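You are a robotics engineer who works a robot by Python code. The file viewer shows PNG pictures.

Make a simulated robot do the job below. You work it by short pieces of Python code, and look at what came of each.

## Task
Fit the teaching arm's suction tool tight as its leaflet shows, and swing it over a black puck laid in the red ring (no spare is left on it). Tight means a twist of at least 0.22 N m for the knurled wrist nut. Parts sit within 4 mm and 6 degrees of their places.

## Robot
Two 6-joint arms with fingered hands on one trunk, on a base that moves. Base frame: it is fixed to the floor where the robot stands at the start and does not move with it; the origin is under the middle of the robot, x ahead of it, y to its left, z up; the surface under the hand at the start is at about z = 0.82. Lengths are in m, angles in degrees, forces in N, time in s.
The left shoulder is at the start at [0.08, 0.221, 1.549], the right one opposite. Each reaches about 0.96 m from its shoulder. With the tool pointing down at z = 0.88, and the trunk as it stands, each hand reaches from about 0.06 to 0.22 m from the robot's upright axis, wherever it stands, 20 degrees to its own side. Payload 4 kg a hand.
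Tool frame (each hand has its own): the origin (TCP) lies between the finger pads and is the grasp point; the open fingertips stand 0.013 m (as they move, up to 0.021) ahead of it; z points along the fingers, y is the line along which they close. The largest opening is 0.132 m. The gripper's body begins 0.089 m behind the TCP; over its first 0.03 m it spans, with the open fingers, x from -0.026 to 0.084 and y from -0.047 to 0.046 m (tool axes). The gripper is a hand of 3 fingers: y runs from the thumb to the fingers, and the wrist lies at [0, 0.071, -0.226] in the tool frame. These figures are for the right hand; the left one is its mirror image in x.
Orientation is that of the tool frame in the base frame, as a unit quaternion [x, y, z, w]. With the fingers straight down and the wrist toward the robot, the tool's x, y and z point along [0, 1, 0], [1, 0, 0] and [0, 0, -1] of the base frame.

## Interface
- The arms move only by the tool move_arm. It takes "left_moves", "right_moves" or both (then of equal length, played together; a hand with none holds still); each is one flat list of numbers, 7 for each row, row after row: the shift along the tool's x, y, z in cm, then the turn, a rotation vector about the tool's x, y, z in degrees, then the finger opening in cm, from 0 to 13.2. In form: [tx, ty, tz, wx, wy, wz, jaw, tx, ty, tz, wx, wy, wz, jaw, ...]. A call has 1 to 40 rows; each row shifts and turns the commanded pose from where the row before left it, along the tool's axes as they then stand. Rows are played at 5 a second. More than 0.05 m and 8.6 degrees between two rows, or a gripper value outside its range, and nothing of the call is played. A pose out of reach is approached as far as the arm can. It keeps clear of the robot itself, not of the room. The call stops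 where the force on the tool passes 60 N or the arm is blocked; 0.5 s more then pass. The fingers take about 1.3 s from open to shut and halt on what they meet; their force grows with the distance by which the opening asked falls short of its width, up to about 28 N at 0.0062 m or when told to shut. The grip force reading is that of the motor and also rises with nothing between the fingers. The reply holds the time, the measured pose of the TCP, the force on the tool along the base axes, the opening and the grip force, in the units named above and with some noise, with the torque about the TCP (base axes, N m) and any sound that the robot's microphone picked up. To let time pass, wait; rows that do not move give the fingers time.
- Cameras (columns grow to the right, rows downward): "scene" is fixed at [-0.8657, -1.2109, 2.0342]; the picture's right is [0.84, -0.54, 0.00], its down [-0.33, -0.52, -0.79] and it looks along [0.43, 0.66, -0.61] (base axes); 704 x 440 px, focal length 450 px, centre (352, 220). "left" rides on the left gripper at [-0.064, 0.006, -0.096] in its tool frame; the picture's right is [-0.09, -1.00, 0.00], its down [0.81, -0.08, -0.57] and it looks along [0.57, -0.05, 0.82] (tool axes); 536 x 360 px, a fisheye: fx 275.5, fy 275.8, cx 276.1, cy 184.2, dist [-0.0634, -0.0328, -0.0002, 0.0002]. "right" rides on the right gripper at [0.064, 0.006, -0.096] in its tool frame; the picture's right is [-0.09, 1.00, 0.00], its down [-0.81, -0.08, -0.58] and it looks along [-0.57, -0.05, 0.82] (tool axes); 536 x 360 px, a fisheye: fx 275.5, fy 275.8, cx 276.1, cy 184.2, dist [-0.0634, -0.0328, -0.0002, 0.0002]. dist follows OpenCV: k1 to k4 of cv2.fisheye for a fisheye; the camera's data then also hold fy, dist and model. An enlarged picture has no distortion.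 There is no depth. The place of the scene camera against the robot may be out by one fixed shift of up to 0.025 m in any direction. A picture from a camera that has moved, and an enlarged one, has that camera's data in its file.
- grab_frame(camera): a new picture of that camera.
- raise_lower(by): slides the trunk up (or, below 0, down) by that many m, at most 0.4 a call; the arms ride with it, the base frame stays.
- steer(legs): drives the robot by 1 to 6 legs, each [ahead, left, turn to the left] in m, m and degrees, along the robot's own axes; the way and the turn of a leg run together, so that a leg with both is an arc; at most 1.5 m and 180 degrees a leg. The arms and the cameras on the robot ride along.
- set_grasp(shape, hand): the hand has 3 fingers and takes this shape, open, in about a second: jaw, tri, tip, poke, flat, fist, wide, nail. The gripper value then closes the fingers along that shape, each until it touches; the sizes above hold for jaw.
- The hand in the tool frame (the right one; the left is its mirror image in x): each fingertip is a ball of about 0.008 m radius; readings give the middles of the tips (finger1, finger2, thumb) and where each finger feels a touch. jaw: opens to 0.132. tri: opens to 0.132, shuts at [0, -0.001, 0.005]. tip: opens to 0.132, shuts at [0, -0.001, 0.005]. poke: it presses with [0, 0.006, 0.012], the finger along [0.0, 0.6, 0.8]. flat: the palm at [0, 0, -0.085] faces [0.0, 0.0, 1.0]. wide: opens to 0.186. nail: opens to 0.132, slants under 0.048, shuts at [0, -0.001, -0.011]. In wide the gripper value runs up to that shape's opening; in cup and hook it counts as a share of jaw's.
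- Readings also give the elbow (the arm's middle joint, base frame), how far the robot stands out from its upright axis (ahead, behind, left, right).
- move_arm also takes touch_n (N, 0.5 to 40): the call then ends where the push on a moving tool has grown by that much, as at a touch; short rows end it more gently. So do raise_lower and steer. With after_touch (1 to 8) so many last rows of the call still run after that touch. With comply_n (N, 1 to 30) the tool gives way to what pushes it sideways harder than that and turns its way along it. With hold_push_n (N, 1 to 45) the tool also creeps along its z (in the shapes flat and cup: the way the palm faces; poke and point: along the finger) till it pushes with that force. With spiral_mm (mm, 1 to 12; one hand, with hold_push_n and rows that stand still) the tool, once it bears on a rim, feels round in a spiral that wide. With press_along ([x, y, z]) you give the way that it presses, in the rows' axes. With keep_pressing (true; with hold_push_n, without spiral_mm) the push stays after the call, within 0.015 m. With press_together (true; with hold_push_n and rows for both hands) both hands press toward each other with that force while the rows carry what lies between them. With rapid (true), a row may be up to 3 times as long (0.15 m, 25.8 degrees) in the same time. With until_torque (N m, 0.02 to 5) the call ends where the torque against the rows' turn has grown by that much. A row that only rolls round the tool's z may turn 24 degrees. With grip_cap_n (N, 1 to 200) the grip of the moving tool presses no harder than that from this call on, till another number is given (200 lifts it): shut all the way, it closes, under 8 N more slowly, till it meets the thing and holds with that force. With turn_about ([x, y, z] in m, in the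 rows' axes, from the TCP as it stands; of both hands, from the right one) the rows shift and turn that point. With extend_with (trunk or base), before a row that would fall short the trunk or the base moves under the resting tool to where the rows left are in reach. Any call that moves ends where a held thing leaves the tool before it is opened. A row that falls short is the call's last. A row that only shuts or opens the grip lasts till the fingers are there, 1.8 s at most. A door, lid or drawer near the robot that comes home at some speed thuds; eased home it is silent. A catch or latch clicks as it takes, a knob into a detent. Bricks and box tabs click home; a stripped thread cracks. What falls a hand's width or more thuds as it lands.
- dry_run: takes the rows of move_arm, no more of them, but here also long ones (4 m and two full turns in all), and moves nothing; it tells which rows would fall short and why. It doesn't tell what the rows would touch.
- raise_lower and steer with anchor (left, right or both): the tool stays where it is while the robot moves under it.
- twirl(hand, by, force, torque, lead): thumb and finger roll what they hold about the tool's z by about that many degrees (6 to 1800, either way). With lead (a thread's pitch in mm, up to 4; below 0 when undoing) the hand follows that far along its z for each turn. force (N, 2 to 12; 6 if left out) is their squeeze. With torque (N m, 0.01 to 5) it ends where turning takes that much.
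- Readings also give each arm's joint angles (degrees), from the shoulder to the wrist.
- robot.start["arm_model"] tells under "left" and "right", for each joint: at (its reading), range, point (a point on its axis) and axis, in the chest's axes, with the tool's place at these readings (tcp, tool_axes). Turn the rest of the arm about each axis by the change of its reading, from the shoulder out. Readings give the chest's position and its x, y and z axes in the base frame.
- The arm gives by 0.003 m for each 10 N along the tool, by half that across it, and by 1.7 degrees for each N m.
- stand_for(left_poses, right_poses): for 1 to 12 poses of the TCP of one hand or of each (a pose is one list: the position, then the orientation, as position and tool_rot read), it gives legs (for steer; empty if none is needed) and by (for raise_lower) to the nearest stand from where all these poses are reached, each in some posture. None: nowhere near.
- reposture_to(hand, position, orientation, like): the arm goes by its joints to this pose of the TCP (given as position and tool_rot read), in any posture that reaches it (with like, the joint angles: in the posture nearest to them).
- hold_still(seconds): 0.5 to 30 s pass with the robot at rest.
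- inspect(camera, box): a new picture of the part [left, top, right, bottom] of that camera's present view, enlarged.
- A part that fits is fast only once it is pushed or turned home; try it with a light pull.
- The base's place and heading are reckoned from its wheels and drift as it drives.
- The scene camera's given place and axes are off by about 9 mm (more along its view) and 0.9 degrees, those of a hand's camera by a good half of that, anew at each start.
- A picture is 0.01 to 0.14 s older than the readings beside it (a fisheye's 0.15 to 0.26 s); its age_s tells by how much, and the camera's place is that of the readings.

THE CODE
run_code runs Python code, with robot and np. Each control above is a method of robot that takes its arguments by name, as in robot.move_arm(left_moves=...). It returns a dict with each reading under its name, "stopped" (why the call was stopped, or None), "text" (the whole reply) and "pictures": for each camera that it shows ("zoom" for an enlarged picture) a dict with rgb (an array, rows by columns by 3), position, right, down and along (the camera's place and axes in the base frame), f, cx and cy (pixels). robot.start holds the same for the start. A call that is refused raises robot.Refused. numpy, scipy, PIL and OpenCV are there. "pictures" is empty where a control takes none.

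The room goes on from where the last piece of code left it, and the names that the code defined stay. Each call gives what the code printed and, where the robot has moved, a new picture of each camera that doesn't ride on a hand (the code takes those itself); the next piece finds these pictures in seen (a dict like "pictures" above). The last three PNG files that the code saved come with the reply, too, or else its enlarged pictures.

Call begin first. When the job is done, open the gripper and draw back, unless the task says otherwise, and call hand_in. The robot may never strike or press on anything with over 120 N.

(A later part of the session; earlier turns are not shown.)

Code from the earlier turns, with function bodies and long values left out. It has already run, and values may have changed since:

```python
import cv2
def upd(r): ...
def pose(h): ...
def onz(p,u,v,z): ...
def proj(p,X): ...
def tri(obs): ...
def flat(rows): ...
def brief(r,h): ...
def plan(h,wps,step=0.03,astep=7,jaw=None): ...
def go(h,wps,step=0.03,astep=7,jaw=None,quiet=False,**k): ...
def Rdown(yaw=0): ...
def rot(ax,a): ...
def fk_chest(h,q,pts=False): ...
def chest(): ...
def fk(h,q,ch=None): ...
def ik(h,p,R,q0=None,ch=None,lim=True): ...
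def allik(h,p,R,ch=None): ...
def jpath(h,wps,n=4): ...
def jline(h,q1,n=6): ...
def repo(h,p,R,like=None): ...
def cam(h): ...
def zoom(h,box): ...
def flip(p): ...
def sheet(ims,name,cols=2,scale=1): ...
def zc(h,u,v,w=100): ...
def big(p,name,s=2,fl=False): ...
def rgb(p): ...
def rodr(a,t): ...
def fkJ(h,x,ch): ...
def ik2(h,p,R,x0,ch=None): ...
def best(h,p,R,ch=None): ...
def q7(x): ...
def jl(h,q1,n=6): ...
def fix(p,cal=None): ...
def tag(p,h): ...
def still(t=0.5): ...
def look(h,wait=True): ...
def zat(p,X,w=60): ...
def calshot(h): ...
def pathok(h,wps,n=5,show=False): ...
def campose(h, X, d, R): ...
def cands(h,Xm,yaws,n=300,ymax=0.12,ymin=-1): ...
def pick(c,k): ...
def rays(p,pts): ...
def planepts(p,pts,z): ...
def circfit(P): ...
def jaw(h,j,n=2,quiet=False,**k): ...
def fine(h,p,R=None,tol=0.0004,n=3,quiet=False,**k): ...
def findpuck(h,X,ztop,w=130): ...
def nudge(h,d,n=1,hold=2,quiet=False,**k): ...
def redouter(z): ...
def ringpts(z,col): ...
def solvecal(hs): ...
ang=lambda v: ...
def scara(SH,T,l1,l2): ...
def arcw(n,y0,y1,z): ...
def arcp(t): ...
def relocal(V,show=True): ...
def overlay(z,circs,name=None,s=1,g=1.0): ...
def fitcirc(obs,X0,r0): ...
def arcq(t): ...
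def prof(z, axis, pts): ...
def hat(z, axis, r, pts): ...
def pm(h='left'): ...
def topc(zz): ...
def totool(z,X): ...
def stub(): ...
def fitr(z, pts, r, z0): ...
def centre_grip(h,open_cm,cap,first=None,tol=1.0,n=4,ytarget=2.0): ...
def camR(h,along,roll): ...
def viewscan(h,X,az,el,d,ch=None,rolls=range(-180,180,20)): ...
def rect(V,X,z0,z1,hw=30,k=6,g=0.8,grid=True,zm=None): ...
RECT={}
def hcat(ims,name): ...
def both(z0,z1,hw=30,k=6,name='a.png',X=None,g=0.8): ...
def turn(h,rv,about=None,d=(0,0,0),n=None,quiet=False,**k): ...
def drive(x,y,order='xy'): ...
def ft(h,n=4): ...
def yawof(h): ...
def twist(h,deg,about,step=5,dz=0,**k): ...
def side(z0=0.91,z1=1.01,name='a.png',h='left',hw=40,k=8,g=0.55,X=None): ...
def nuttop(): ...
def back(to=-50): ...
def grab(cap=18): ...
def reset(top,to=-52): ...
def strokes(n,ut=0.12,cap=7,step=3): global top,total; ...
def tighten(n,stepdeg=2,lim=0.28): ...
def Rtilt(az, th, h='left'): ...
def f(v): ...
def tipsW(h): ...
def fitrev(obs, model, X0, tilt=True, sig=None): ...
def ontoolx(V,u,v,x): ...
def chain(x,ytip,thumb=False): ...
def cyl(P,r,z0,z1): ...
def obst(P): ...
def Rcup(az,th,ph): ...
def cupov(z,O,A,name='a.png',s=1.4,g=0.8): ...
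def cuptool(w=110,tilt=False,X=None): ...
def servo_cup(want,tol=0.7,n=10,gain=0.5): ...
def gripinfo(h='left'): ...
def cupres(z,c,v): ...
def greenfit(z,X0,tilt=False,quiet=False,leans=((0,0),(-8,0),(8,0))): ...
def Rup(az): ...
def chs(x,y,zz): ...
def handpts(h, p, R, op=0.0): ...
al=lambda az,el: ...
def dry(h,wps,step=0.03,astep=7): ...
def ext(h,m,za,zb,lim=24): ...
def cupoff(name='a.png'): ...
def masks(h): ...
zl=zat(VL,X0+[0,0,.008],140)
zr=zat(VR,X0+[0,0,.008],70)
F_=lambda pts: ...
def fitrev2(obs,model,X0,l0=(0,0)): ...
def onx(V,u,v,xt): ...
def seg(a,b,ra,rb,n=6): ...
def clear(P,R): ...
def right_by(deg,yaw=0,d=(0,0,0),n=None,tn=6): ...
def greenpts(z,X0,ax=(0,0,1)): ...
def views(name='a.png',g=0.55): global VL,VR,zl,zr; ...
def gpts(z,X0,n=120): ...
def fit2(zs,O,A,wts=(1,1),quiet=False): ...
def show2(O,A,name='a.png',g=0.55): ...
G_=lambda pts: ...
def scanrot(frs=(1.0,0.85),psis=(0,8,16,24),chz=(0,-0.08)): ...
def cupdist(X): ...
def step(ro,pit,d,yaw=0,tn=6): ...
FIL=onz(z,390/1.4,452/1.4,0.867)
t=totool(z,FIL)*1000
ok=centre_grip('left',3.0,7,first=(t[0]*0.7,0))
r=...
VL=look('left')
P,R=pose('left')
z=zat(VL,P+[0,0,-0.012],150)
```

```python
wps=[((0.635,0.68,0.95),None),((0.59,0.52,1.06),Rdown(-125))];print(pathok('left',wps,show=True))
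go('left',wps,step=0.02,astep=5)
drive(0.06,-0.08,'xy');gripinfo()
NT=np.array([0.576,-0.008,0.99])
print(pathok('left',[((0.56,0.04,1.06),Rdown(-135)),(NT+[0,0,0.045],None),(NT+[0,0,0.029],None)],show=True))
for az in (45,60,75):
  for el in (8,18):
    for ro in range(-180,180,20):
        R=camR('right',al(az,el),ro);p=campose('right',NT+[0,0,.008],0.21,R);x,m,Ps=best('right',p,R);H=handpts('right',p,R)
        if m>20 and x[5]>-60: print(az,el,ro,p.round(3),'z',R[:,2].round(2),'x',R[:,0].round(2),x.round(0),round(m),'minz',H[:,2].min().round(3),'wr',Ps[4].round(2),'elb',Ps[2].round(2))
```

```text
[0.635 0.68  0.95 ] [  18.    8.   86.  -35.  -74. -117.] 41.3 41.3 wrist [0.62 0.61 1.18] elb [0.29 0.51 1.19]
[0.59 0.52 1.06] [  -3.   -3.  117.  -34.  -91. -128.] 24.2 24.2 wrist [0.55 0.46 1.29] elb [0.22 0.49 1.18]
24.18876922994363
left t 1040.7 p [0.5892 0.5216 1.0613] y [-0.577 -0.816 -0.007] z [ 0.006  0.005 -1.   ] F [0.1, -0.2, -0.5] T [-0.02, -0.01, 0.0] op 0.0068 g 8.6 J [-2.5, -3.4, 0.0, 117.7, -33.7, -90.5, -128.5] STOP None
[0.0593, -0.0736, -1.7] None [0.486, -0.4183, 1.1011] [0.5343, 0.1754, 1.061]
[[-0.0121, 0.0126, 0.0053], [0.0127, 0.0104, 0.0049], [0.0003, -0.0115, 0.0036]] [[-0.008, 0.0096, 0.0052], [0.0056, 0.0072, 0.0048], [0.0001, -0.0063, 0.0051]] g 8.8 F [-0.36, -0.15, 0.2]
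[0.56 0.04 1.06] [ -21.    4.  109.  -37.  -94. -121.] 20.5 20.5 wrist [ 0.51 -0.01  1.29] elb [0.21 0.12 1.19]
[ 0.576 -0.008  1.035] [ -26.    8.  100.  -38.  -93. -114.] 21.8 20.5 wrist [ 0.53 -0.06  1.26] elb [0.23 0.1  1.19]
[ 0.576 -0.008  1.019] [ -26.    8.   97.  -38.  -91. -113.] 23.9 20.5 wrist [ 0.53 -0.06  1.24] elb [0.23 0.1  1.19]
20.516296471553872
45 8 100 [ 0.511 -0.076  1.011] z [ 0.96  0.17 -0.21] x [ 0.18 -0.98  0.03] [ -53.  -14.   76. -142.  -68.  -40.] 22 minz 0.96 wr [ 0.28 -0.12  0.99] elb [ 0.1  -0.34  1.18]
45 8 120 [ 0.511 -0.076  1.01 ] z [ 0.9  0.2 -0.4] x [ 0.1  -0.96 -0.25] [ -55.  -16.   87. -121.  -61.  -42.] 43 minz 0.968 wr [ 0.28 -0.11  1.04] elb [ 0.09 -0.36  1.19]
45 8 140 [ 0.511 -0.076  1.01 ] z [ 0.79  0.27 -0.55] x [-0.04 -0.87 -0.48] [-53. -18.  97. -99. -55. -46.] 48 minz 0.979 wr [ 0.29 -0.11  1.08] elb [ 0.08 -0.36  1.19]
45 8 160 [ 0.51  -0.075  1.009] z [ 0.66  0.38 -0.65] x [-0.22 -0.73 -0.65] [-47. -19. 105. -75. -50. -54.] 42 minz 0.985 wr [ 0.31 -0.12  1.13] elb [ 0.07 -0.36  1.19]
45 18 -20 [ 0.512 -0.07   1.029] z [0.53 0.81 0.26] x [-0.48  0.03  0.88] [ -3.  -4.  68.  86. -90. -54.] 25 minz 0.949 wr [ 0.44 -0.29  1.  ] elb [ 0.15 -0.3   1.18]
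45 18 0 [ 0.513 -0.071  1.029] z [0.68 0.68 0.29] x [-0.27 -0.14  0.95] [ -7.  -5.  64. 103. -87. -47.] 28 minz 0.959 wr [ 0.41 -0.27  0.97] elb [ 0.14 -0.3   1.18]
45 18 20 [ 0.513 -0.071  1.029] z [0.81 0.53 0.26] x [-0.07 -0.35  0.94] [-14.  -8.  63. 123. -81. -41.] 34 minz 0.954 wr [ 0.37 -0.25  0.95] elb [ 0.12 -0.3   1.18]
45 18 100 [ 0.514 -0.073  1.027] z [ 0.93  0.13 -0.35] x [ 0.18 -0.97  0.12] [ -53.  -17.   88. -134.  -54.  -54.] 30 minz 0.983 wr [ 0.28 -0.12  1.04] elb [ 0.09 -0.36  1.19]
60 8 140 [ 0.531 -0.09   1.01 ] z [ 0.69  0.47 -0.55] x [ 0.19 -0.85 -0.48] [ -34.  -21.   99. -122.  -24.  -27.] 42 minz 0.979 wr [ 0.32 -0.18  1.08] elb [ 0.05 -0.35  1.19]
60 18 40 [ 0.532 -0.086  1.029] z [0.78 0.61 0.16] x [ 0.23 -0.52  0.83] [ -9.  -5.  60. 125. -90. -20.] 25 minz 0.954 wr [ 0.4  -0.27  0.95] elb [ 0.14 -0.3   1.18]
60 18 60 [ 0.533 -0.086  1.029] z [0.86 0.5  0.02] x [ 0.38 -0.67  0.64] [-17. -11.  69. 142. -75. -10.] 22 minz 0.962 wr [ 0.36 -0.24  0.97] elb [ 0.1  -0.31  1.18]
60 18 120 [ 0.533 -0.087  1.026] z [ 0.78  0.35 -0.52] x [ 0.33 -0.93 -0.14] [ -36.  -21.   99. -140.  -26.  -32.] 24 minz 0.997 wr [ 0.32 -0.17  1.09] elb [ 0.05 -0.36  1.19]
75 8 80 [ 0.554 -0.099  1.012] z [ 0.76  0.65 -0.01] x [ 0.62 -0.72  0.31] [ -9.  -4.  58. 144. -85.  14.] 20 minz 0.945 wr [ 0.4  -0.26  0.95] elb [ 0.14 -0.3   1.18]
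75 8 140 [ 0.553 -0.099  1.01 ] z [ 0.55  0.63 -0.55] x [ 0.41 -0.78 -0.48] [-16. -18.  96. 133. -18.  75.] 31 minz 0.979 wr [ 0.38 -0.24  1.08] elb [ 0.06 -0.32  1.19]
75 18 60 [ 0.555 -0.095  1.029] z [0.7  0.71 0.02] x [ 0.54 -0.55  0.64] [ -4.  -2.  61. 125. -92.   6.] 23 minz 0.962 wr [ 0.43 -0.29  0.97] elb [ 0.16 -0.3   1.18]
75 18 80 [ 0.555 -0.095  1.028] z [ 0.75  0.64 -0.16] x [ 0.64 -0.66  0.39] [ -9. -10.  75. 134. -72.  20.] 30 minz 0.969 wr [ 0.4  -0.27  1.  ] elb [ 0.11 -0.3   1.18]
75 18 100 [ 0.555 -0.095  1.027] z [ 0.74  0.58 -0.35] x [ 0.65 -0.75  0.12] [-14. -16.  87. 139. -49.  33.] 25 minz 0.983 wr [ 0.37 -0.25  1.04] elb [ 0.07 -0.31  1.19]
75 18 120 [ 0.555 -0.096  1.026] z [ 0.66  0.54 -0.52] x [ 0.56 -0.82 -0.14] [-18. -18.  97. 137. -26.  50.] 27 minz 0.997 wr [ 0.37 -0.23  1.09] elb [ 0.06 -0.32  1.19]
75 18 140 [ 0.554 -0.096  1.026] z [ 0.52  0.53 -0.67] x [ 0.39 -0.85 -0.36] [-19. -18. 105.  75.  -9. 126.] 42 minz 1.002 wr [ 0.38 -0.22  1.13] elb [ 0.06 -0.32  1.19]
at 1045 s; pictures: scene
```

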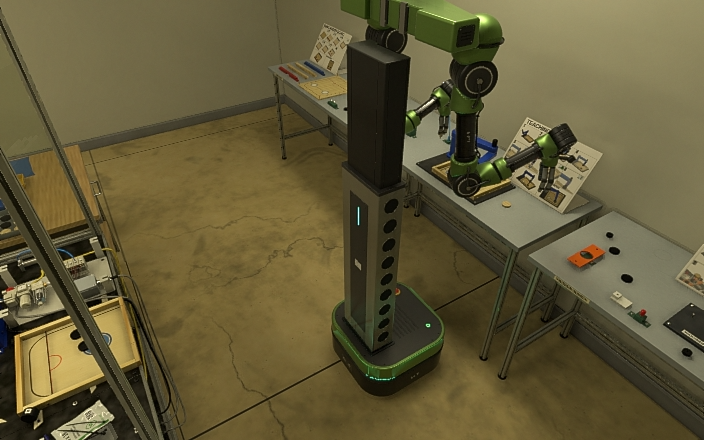

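```python
RS=camR('right',al(72,14),110);PS=campose('right',NT+[0,0,.012],0.235,RS);print(PS)
wps=[((0.53,-0.25,1.08),camR('right',al(85,18),130)),(PS,RS)];print(pathok('right',wps,n=10,show=True));dry('right',wps)
go('right',wps)
go('left',[((0.56,0.04,1.06),Rdown(-135)),(NT+[0.002,0.002,0.058],None)],step=0.02,astep=5)
WR=NT.copy();both(0.96,1.06,hw=35,k=7);big(look('right'),'b.png',fl=True)
```

```text
[ 0.5423 -0.119   1.0305]
[ 0.53 -0.25  1.08] [ 23. -18. 110.  90. -64. 107.] 37.2 14.0 wrist [ 0.38 -0.41  1.16] elb [ 0.06 -0.27  1.19]
[ 0.542 -0.119  1.031] [-13. -20.  93. 146. -41.  37.] 17.9 14.0 wrist [ 0.35 -0.26  1.05] elb [ 0.04 -0.32  1.19]
14.00507421974288
13 every row is in reach
right fingertips at the last pose, as now bent (base frame): [[0.54, -0.134, 0.993], [0.526, -0.114, 0.993], [0.559, -0.11, 1.066]]
right t 1047.9 p [ 0.5422 -0.1183  1.0295] y [-0.346 -0.184 -0.92 ] z [ 0.743  0.545 -0.388] F [0.9, -0.2, -0.2] T [0.06, 0.0, 0.02] op 0.0618 g 0.0 J [-13.3, -20.8, 0.0, 93.1, 146.3, -41.2, 36.7] STOP None
left t 1050.5 p [ 0.5768 -0.0059  1.0468] y [-0.704 -0.71  -0.003] z [-0.     0.004 -1.   ] F [-0.7, 0.4, 0.0] T [0.02, 0.03, -0.01] op 0.0072 g 8.8 J [-26.2, 8.4, 0.0, 101.5, -38.3, -94.9, -115.6] STOP None
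s right [ 0.95 -0.31  0.  ] s left [-0.65 -0.76  0.  ] P [ 0.577  -0.0059  1.0468]
at 1051 s; pictures: scene, a.png, b.png
```

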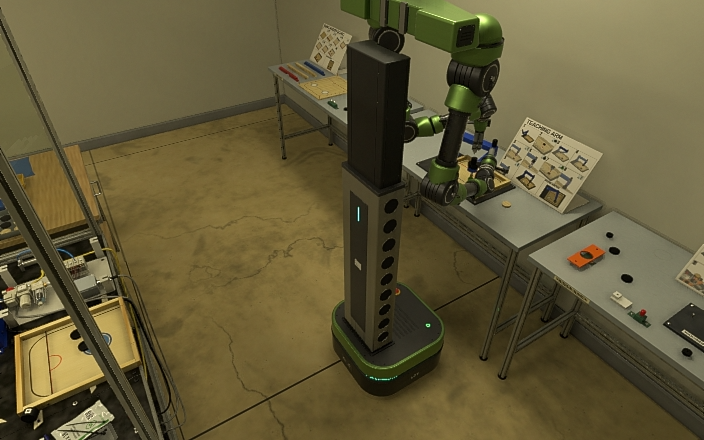

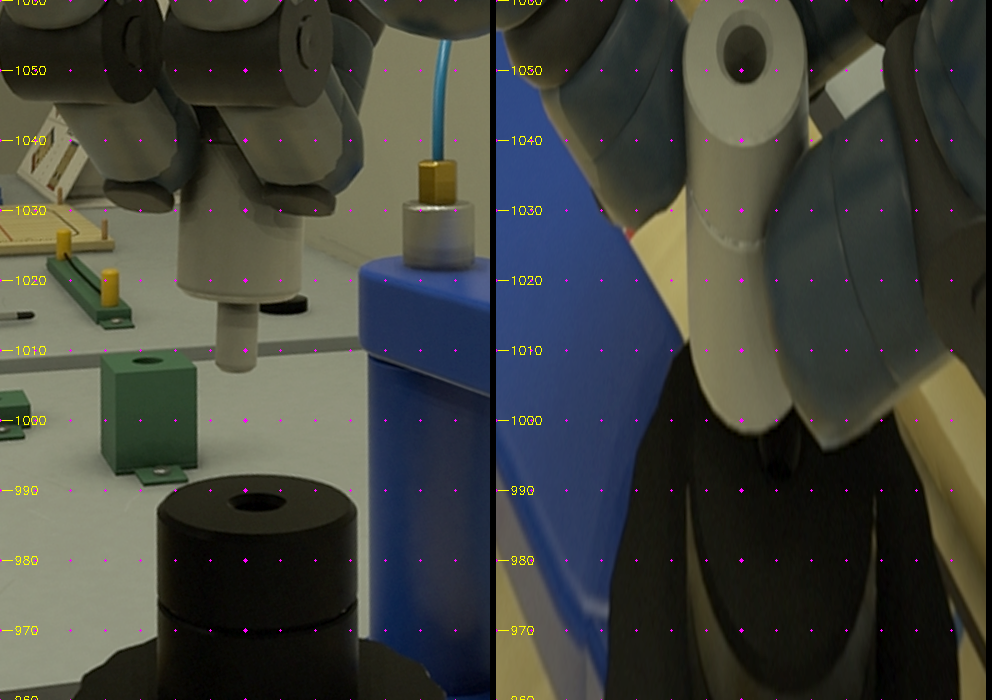

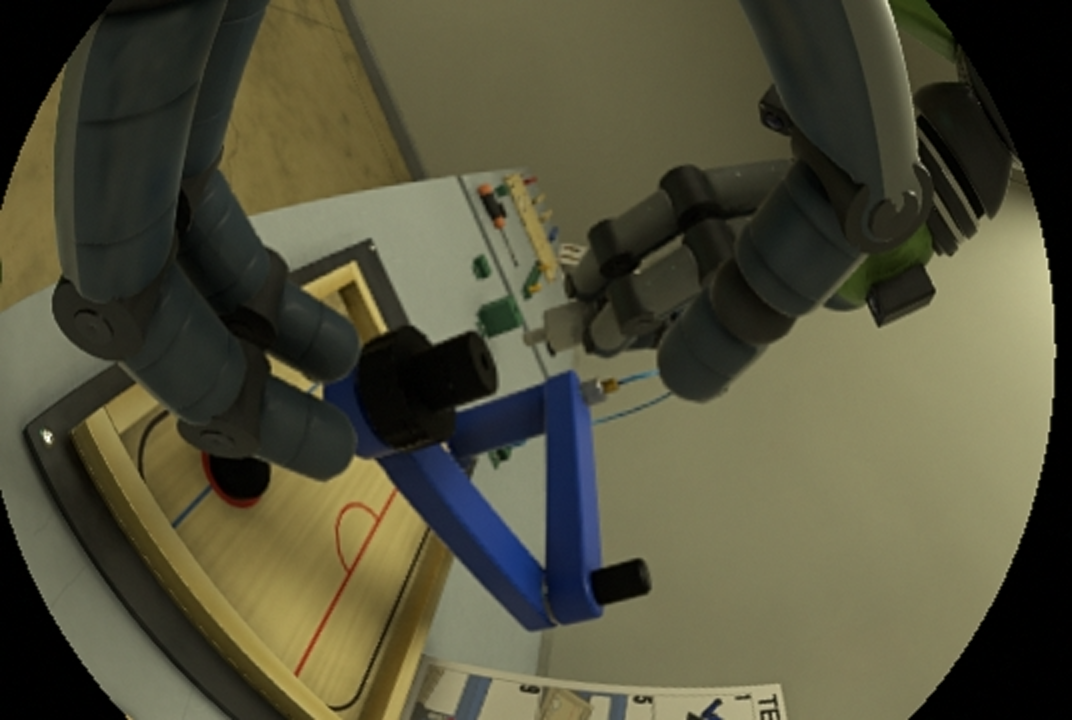

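```python
WR=np.array([0.5755,-0.0152,0.99]);P,R=pose('left')
turn('left',(0.3,-2.0,0),about=P+[0,0,-0.039],d=(1.2,-6.1,-13),n=6,touch_n=3)
both(0.975,1.045,hw=22,k=11,g=0.6)
```

```text
left turn -> [ 578.3  -12.8 1034.1] F [0.15, 0.03, 0.11] 
s right [ 0.95 -0.31  0.  ] s left [-0.66 -0.75  0.  ] P [ 0.5785 -0.0127  1.0342]
at 1054 s; pictures: scene, a.png
```

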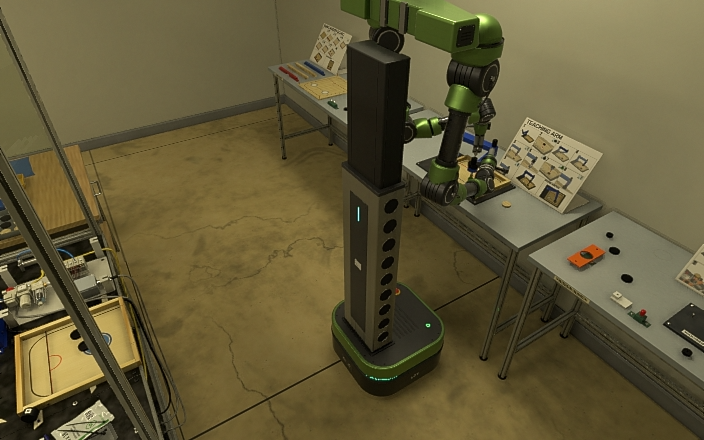

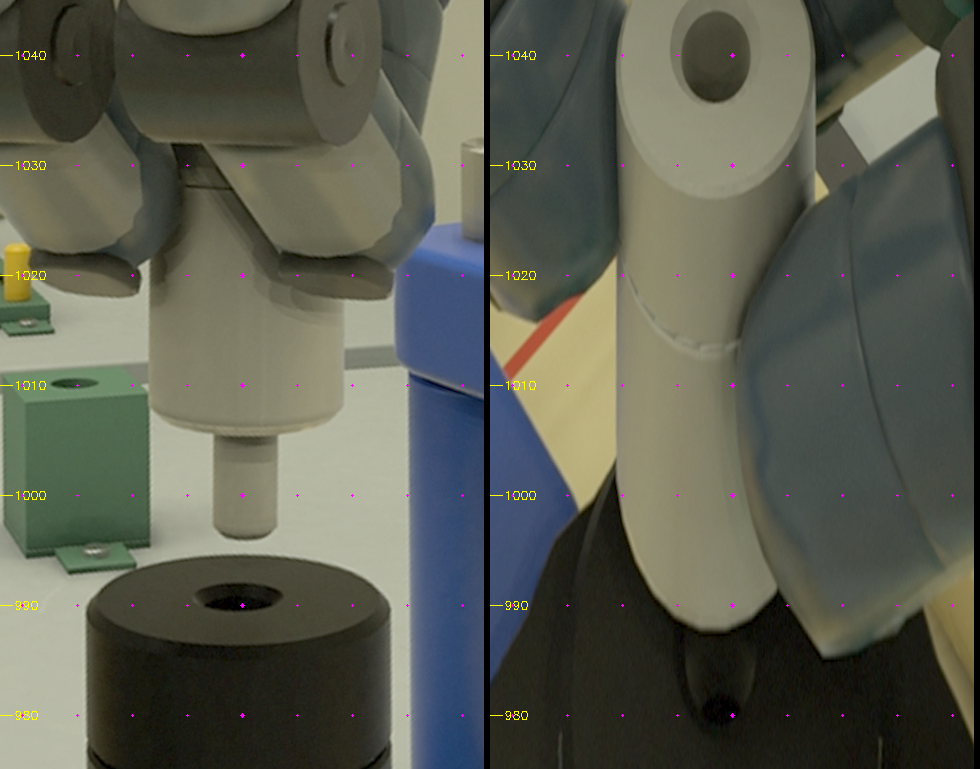

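```python
nudge('left',(-0.5,0,-4.5),n=3,touch_n=3)
both(0.975,1.045,hw=22,k=11,g=0.6)
```

```text
left nudge (-0.5, 0, -4.5) -> [ 577.   -12.6 1031.2] F [0.11, -0.02, 0.23] T [-0.01, 0.0, 0.0] op 0.0075 
s right [ 0.95 -0.31  0.  ] s left [-0.66 -0.75  0.  ] P [ 0.5773 -0.0128  1.0308]
at 1056 s; pictures: scene, a.png
```

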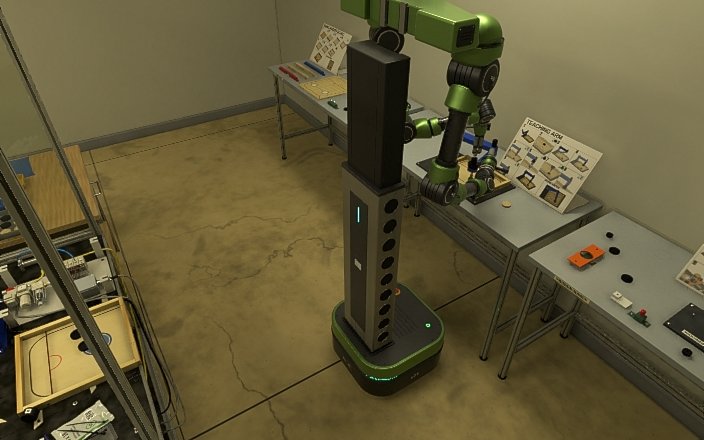

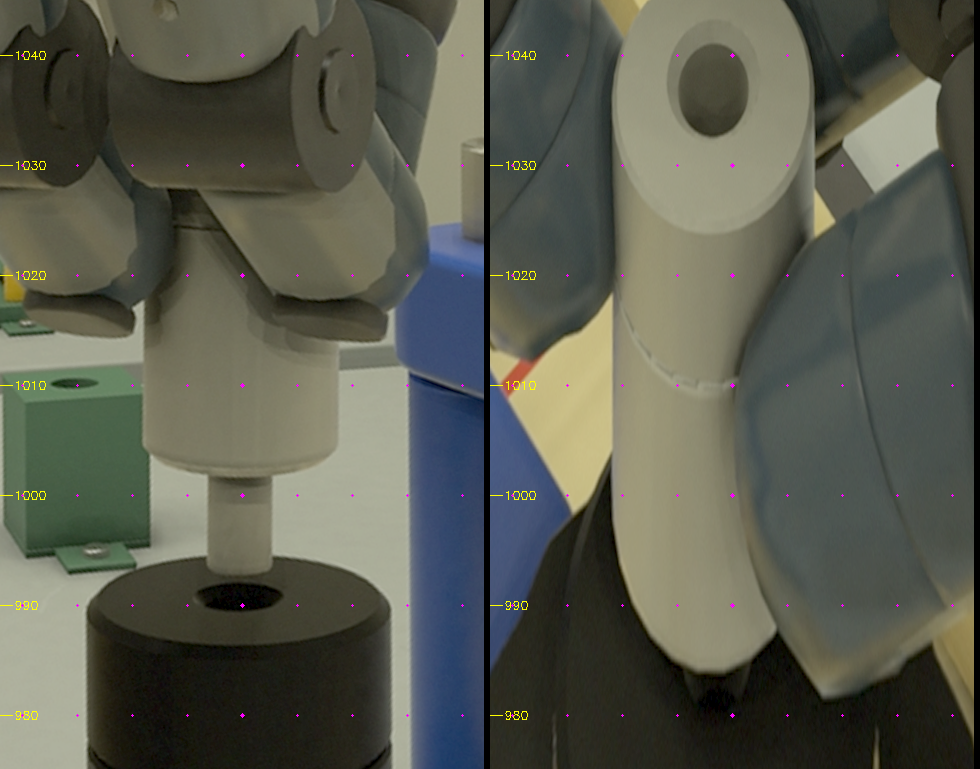

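```python
r=nudge('left',(0,0,-7),n=7,touch_n=3);gripinfo()
both(0.975,1.045,hw=22,k=11,g=0.6)
```

```text
left nudge (0, 0, -7) -> [ 576.7  -11.1 1024.3] F [-0.22, -0.18, 0.41] T [0.02, -0.04, 0.01] op 0.0075 
[[-0.0121, 0.0126, 0.0053], [0.0127, 0.0104, 0.0049], [0.0003, -0.0115, 0.0036]] [[-0.008, 0.0088, 0.0057], [0.0057, 0.0074, 0.0053], [0.0004, -0.0068, 0.0045]] g 8.5 F [-0.35, -0.19, 0.26]
s right [ 0.95 -0.31  0.  ] s left [-0.66 -0.75  0.  ] P [ 0.5767 -0.0111  1.0243]
at 1059 s; pictures: scene, a.png
```

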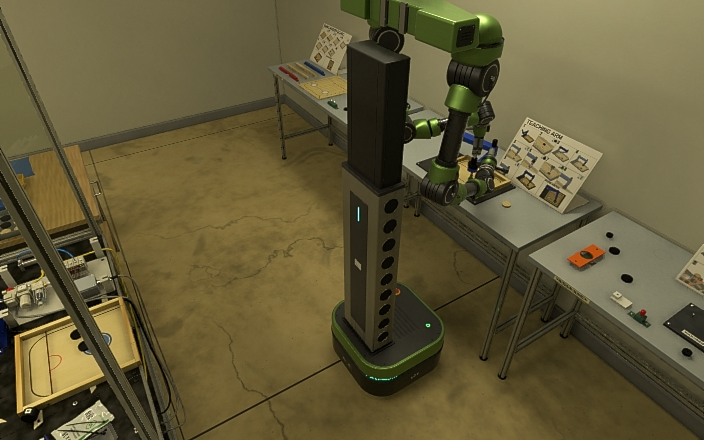

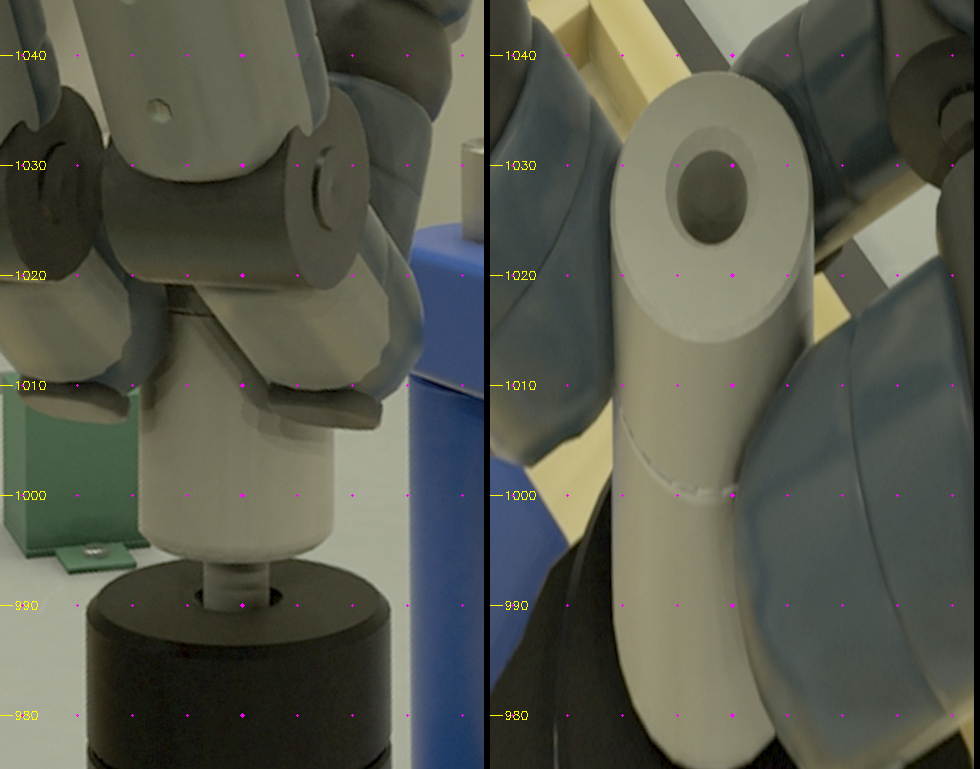

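```python
r=nudge('left',(0.1,-0.1,-10),n=16,touch_n=10);gripinfo()
print([l for l in r['text'].split('\n') if 'sound' in l.lower() or 'stop' in l.lower()])
both(0.975,1.045,hw=22,k=11,g=0.6)
```

```text
left nudge (0.1, -0.1, -10) -> [ 577.   -12.8 1016.1] F [-0.4, 1.67, 6.91] T [-0.02, 0.01, -0.02] op 0.0097 
[[-0.0114, 0.0117, 0.0049], [0.0121, 0.0087, 0.004], [0.0004, -0.0119, 0.0023]] [[-0.0077, 0.0092, 0.0037], [0.0073, 0.0059, 0.0027], [-0.0007, -0.0065, 0.0035]] g 11.8 F [-0.32, 1.82, 7.95]
[]
s right [ 0.95 -0.31  0.  ] s left [-0.65 -0.76  0.  ] P [ 0.5771 -0.013   1.0161]
at 1064 s; pictures: scene, a.png
```

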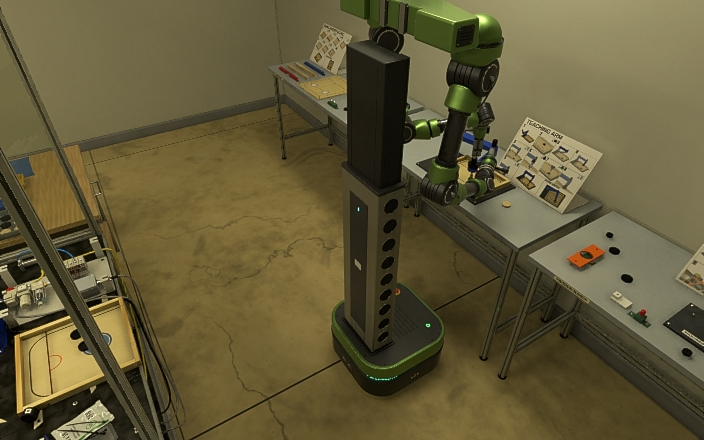

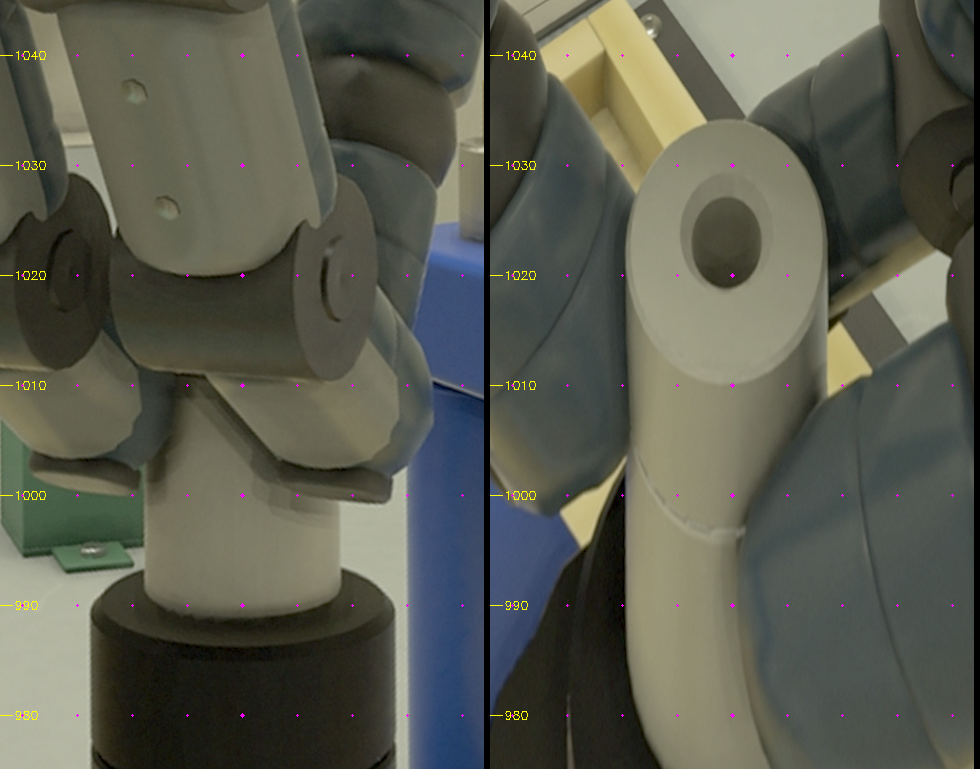

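```python
r=nudge('left',(0,0.4,-2.5),n=5,touch_n=6);gripinfo()
for i in range(8):
    r=nudge('left',(0,0,1.2),n=2,quiet=True);r=still();f=r['left_mean force'];print(np.array(r['left_position'])*1000,f,r['left_grip_force'])
    if f[2]<-1.5: break
both(0.975,1.045,hw=22,k=11,g=0.6)
```

```text
left nudge (0, 0.4, -2.5) -> [ 577.4  -12.9 1015.6] F [-0.25, 0.45, 11.38] T [-0.01, 0.04, 0.02] op 0.0097 
[[-0.0123, 0.0115, 0.0037], [0.0121, 0.0087, 0.004], [0.0004, -0.0119, 0.0023]] [[-0.0081, 0.0091, 0.0051], [0.007, 0.0058, 0.0028], [0.0002, -0.006, 0.0027]] g 12.2 F [-0.31, -0.01, 11.81]
[ 578.1  -12.4 1015.7] [-2.29, -1.02, 8.71] 11.9
[ 578.   -12.7 1015.8] [-1.3, -0.24, 7.75] 12.1
[ 577.8  -13.3 1016.7] [0.85, -0.72, 5.49] 12.0
[ 577.8  -13.2 1017. ] [0.09, -0.48, 2.44] 11.9
[ 577.8  -11.3 1017. ] [-0.66, -0.64, 0.38] 7.9
[ 576.8  -10.8 1017. ] [-0.18, -0.77, -4.0] 11.7
s right [ 0.95 -0.31  0.  ] s left [-0.66 -0.75  0.  ] P [ 0.5768 -0.0108  1.017 ]
at 1075 s; pictures: scene, a.png
```

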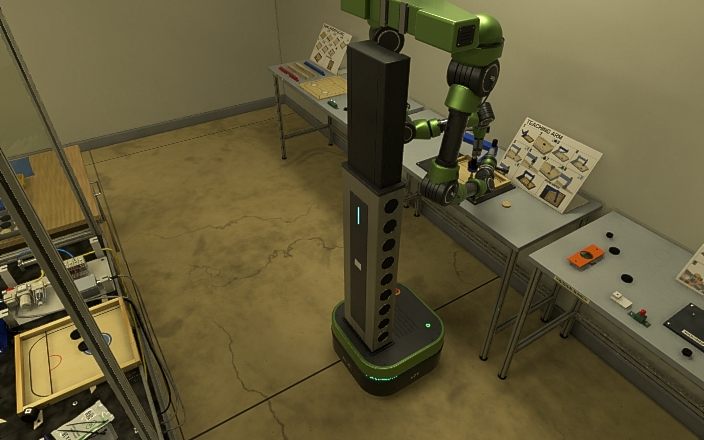

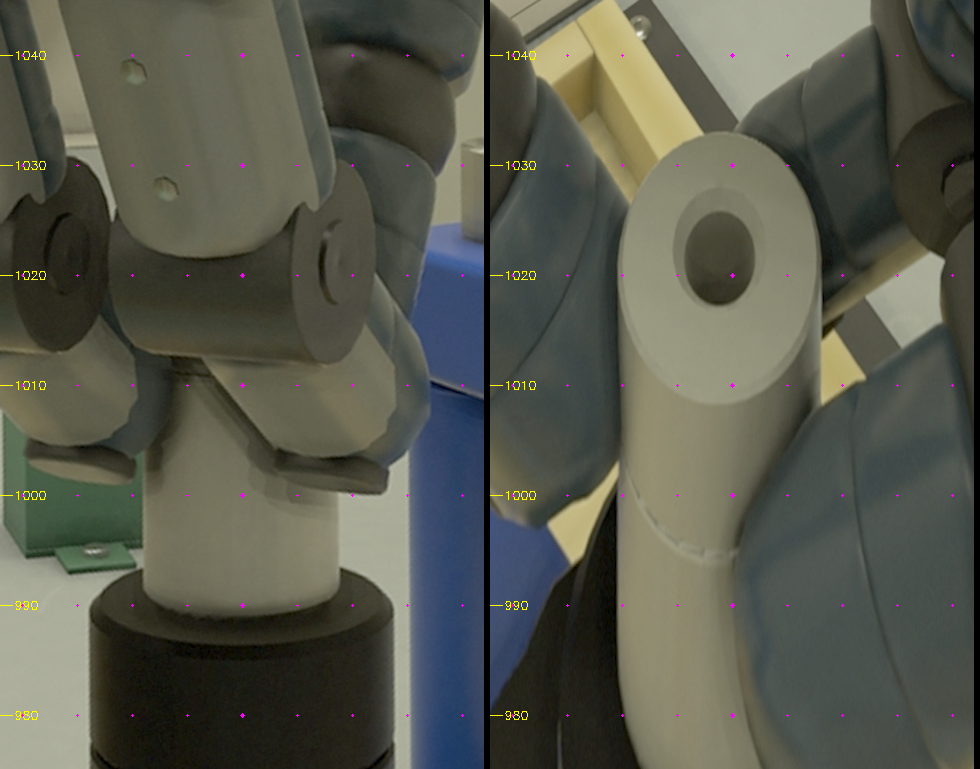

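```python
r=nudge('left',(0,0,-4.5),n=7,touch_n=12);gripinfo()
r=nudge('left',(0,0,2.5),n=3);gripinfo()
jaw('left',4.6,grip_cap_n=12)
P,R=pose('left')
go('left',[(np.r_[(WR-R@[0,0.001,0])[:2],0.986],None)],step=0.006,touch_n=4)
PR,RR=pose('right');RS2=camR('right',al(62,16),110);PS2=campose('right',np.r_[WR[:2],0.875],0.26,RS2);print(PS2,handpts('right',PS2,RS2)[:,2].min(),pathok('right',[(PS2,RS2)],show=True))
for az,el,ro in [(62,22,110),(72,22,110),(72,20,120),(80,20,130)]:
    R_=camR('right',al(az,el),ro);p_=campose('right',np.r_[WR[:2],0.872],0.25,R_);print(az,el,ro,p_.round(3),handpts('right',p_,R_)[:,2].min().round(3),pathok('right',[(p_,R_)],show=True))
VL=look('left');big(VL,'a.png',fl=True)
```

```text
left nudge (0, 0, -4.5) -> [ 578.   -11.4 1015.5] F [-1.01, 0.5, 5.17] T [-0.03, 0.02, 0.03] op 0.008 
[[-0.0116, 0.012, 0.0051], [0.0126, 0.0095, 0.0043], [-0.0003, -0.0117, 0.0038]] [[-0.0079, 0.0086, 0.0047], [0.007, 0.0058, 0.0041], [-0.0004, -0.0062, 0.004]] g 12.1 F [-1.07, 0.49, 5.76]
left nudge (0, 0, 2.5) -> [ 578.2  -11.5 1015.7] F [-1.66, 0.66, 3.89] T [0.01, -0.06, 0.03] op 0.008 
[[-0.0116, 0.012, 0.0051], [0.0126, 0.0095, 0.0043], [-0.0003, -0.0117, 0.0038]] [[-0.008, 0.0088, 0.0044], [0.0066, 0.0062, 0.0043], [-0.0003, -0.0066, 0.004]] g 11.9 F [-1.02, 0.25, 4.13]
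left jaw 4.6 op 0.0469 g 0.1 tips [[-0.0123, 0.0308, 0.0059], [0.0125, 0.032, 0.0045], [-0.0002, -0.0316, 0.0039]] F [0.3, 0.8, 0.2] None
left t 1083.2 p [ 0.5748 -0.0148  0.9873] y [-0.708 -0.706 -0.028] z [ 0.035  0.005 -0.999] F [-0.2, -0.1, 0.4] T [-0.01, -0.03, 0.0] op 0.0469 g 0.0 J [-27.9, 6.4, 0.0, 93.6, -39.5, -86.5, -107.4] STOP None
[ 0.512 -0.139  0.914] [-22. -16.  67. 175. -54.   6.] -10.8 -10.8 wrist [ 0.3  -0.24  0.94] elb [ 0.07 -0.32  1.19]
[ 0.5122 -0.1389  0.9144] 0.8778044573007073 -10.75685205499633
[ 0.519 -0.126  0.922] [-25. -17.  74. 178. -44.   0.] -13.7 -13.7 wrist [ 0.31 -0.22  0.97] elb [ 0.06 -0.33  1.19]
62 22 110 [ 0.519 -0.126  0.922] 0.891 -13.722135095969577
[ 0.539 -0.135  0.922] [-10. -14.  72. 145. -50.  28.] 19.1 18.5 wrist [ 0.35 -0.27  0.97] elb [ 0.08 -0.31  1.18]
72 22 110 [ 0.539 -0.135  0.922] 0.891 18.45367440355585
[ 0.538 -0.136  0.917] [-12. -15.  75. 149. -41.  34.] 15.5 15.5 wrist [ 0.35 -0.26  0.98] elb [ 0.07 -0.31  1.18]
72 20 120 [ 0.538 -0.136  0.917] 0.89 15.47685957611668
[ 0.555 -0.14   0.917] [ -6. -12.  77. 125. -39.  62.] 39.1 22.0 wrist [ 0.39 -0.28  1.01] elb [ 0.09 -0.3   1.18]
80 20 130 [ 0.555 -0.14   0.917] 0.894 22.03645912678394
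at 1084 s; pictures: scene, a.png
```

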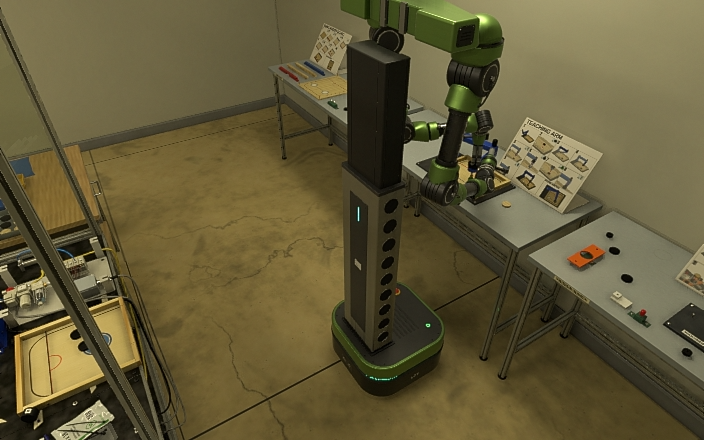

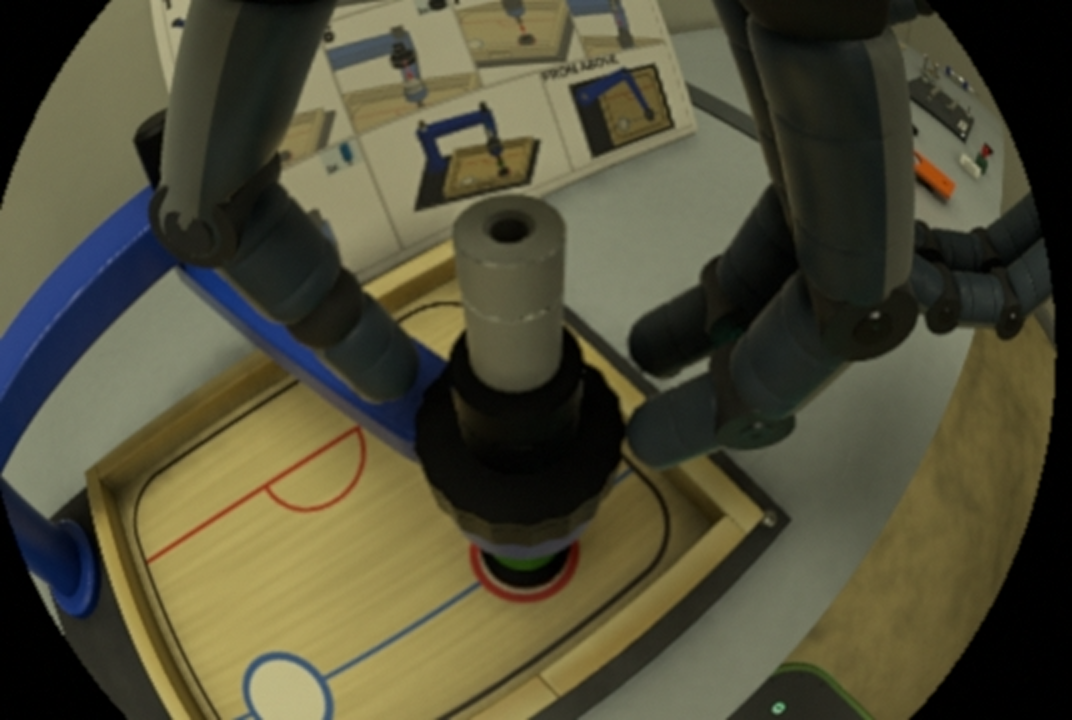

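```python
RS2=camR('right',al(72,22),110);PS2=campose('right',np.r_[WR[:2],0.872],0.25,RS2)
go('right',[(PS2,RS2)],step=0.02)
def cp(name='a.png'):
    global zl,zr
    VR=look('right');VL=look('left',False)
    m=rect(VR,WR,0.825,0.90,35,9,0.7)
    zl=zat(VL,np.r_[WR[:2],0.85],80)
    # top view of left picture on the puck-top plane
    k=9;hw=35;d=WR[:2]-VL['position'][:2];d/=np.linalg.norm(d);s=np.array([d[1],-d[0]])
    uu,vv=np.meshgrid((np.arange(2*hw*k)+.5)/k-hw,37.5-(np.arange(75*k)+.5)/k);ims=[m]
    for zz in (0.846,):
        Pw=np.c_[WR[:2]+np.outer(uu.ravel()/1000,s)+np.outer(vv.ravel()/1000,d),np.full(uu.size,zz)];uv=(proj(zl,Pw)-.5).astype(np.float32)
        q=cv2.remap(rgb(zl),uv[:,0].reshape(uu.shape),uv[:,1].reshape(uu.shape),cv2.INTER_CUBIC);q=np.clip((q/255.)**.6*255,0,255).astype(np.uint8)
        for a in range(-30,31,5):
            for b in range(-30,31,10): cv2.circle(q,(int((a+hw)*k),int((37.5-b)*k)),2 if a==0 else 1,(255,0,255),-1)
        ims.append(q[:m.shape[0]])
    hcat(ims,name);print('s right',RECT['right']['s'].round(2),'s left',s.round(2))
cp()
```

```text
right t 1085.5 p [ 0.5403 -0.1337  0.9251] y [-0.384 -0.302 -0.872] z [ 0.723  0.489 -0.488] F [-0.1, -0.6, -0.1] T [-0.02, -0.02, 0.0] op 0.0618 g 0.1 J [-10.6, -14.6, 0.0, 73.2, 144.8, -49.2, 28.3] STOP None
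s right [ 0.95 -0.3   0.  ] s left [-0.6 -0.8]
at 1086 s; pictures: scene, a.png
```

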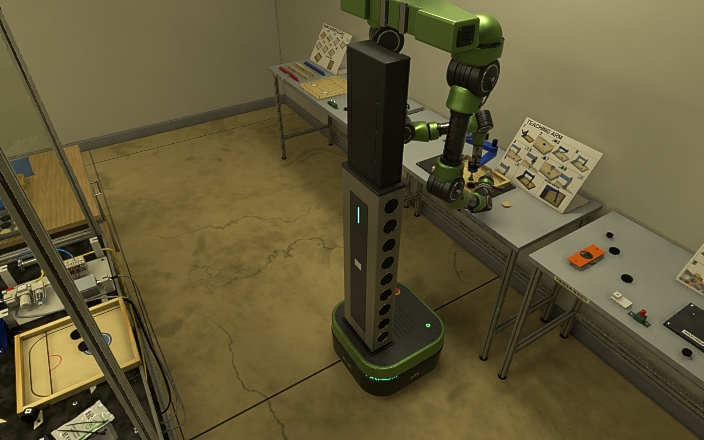

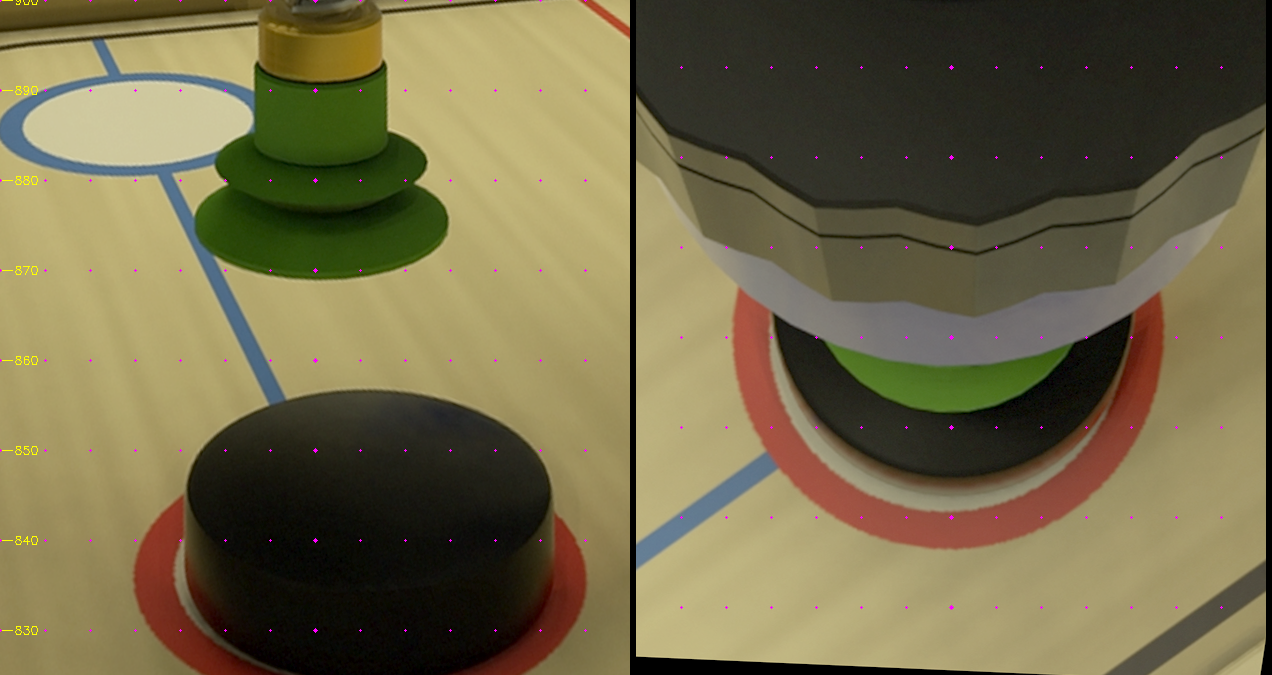

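```python
jaw('left',0,n=3,grip_cap_n=10);gripinfo()
nudge('left',(4.2,-3.4,0),n=5,touch_n=15);gripinfo()
WR=WR+[0.0042,-0.0034,0];cp()
```

```text
left jaw 0 op 0.0238 g 5.9 tips [[-0.0122, 0.0178, 0.005], [0.0117, 0.0139, 0.0054], [-0.0004, -0.0217, 0.0029]] F [-0.8, 0.2, -0.4] None
[[-0.0122, 0.0167, 0.0037], [0.013, 0.0133, 0.0044], [0.0, -0.0205, 0.0025]] [[-0.0094, 0.0118, 0.0045], [0.0076, 0.0092, 0.0049], [-0.0019, -0.0141, 0.0022]] g 7.2 F [0.15, -0.7, 0.42]
left nudge (4.2, -3.4, 0) -> [578.1 -17.8 985.9] F [-2.27, 2.34, -1.18] T [0.01, 0.0, 0.0] op 0.0199 
[[-0.0121, 0.0175, 0.0048], [0.0119, 0.0124, 0.0044], [0.0001, -0.0213, 0.0045]] [[-0.0096, 0.0105, 0.0044], [0.0066, 0.0073, 0.0058], [-0.0017, -0.0143, 0.0028]] g 9.4 F [-1.43, 2.78, -1.64]
s right [ 0.95 -0.32  0.  ] s left [-0.61 -0.79]
at 1091 s; pictures: scene, a.png
```

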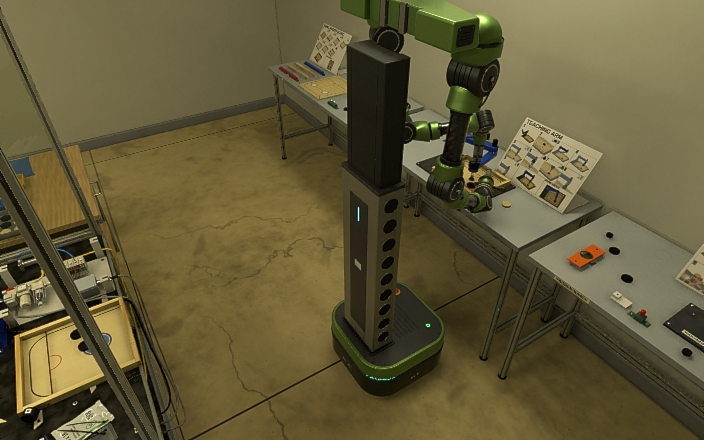

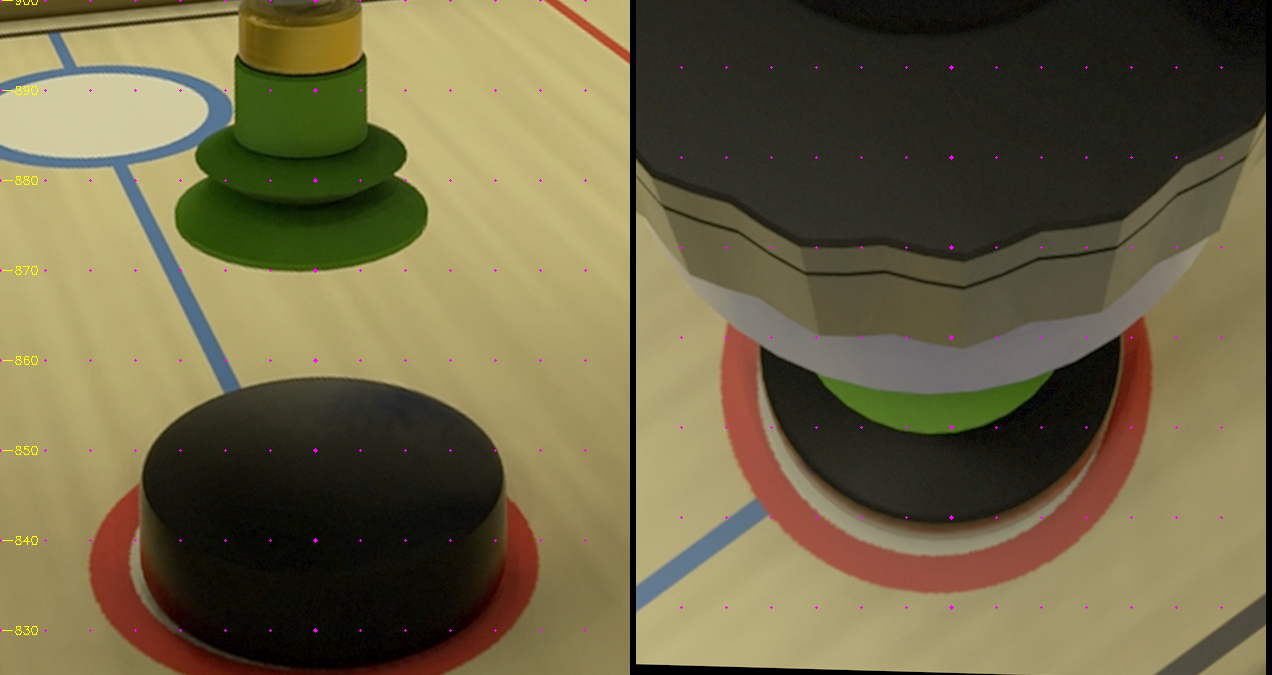

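```python
nudge('left',(1.7,-1.7,0.3),n=3,touch_n=15);gripinfo()
cp()
```

```text
left nudge (1.7, -1.7, 0.3) -> [580.2 -19.  985.7] F [-2.63, 1.6, 0.26] T [-0.04, 0.03, 0.05] op 0.0196 
[[-0.0121, 0.0175, 0.0048], [0.0119, 0.0124, 0.0044], [0.0001, -0.0213, 0.0045]] [[-0.0106, 0.0122, 0.0059], [0.0075, 0.0081, 0.0041], [-0.0026, -0.0143, 0.0036]] g 9.1 F [-2.48, 0.75, -0.47]
s right [ 0.95 -0.32  0.  ] s left [-0.62 -0.79]
at 1094 s; pictures: scene, a.png
```

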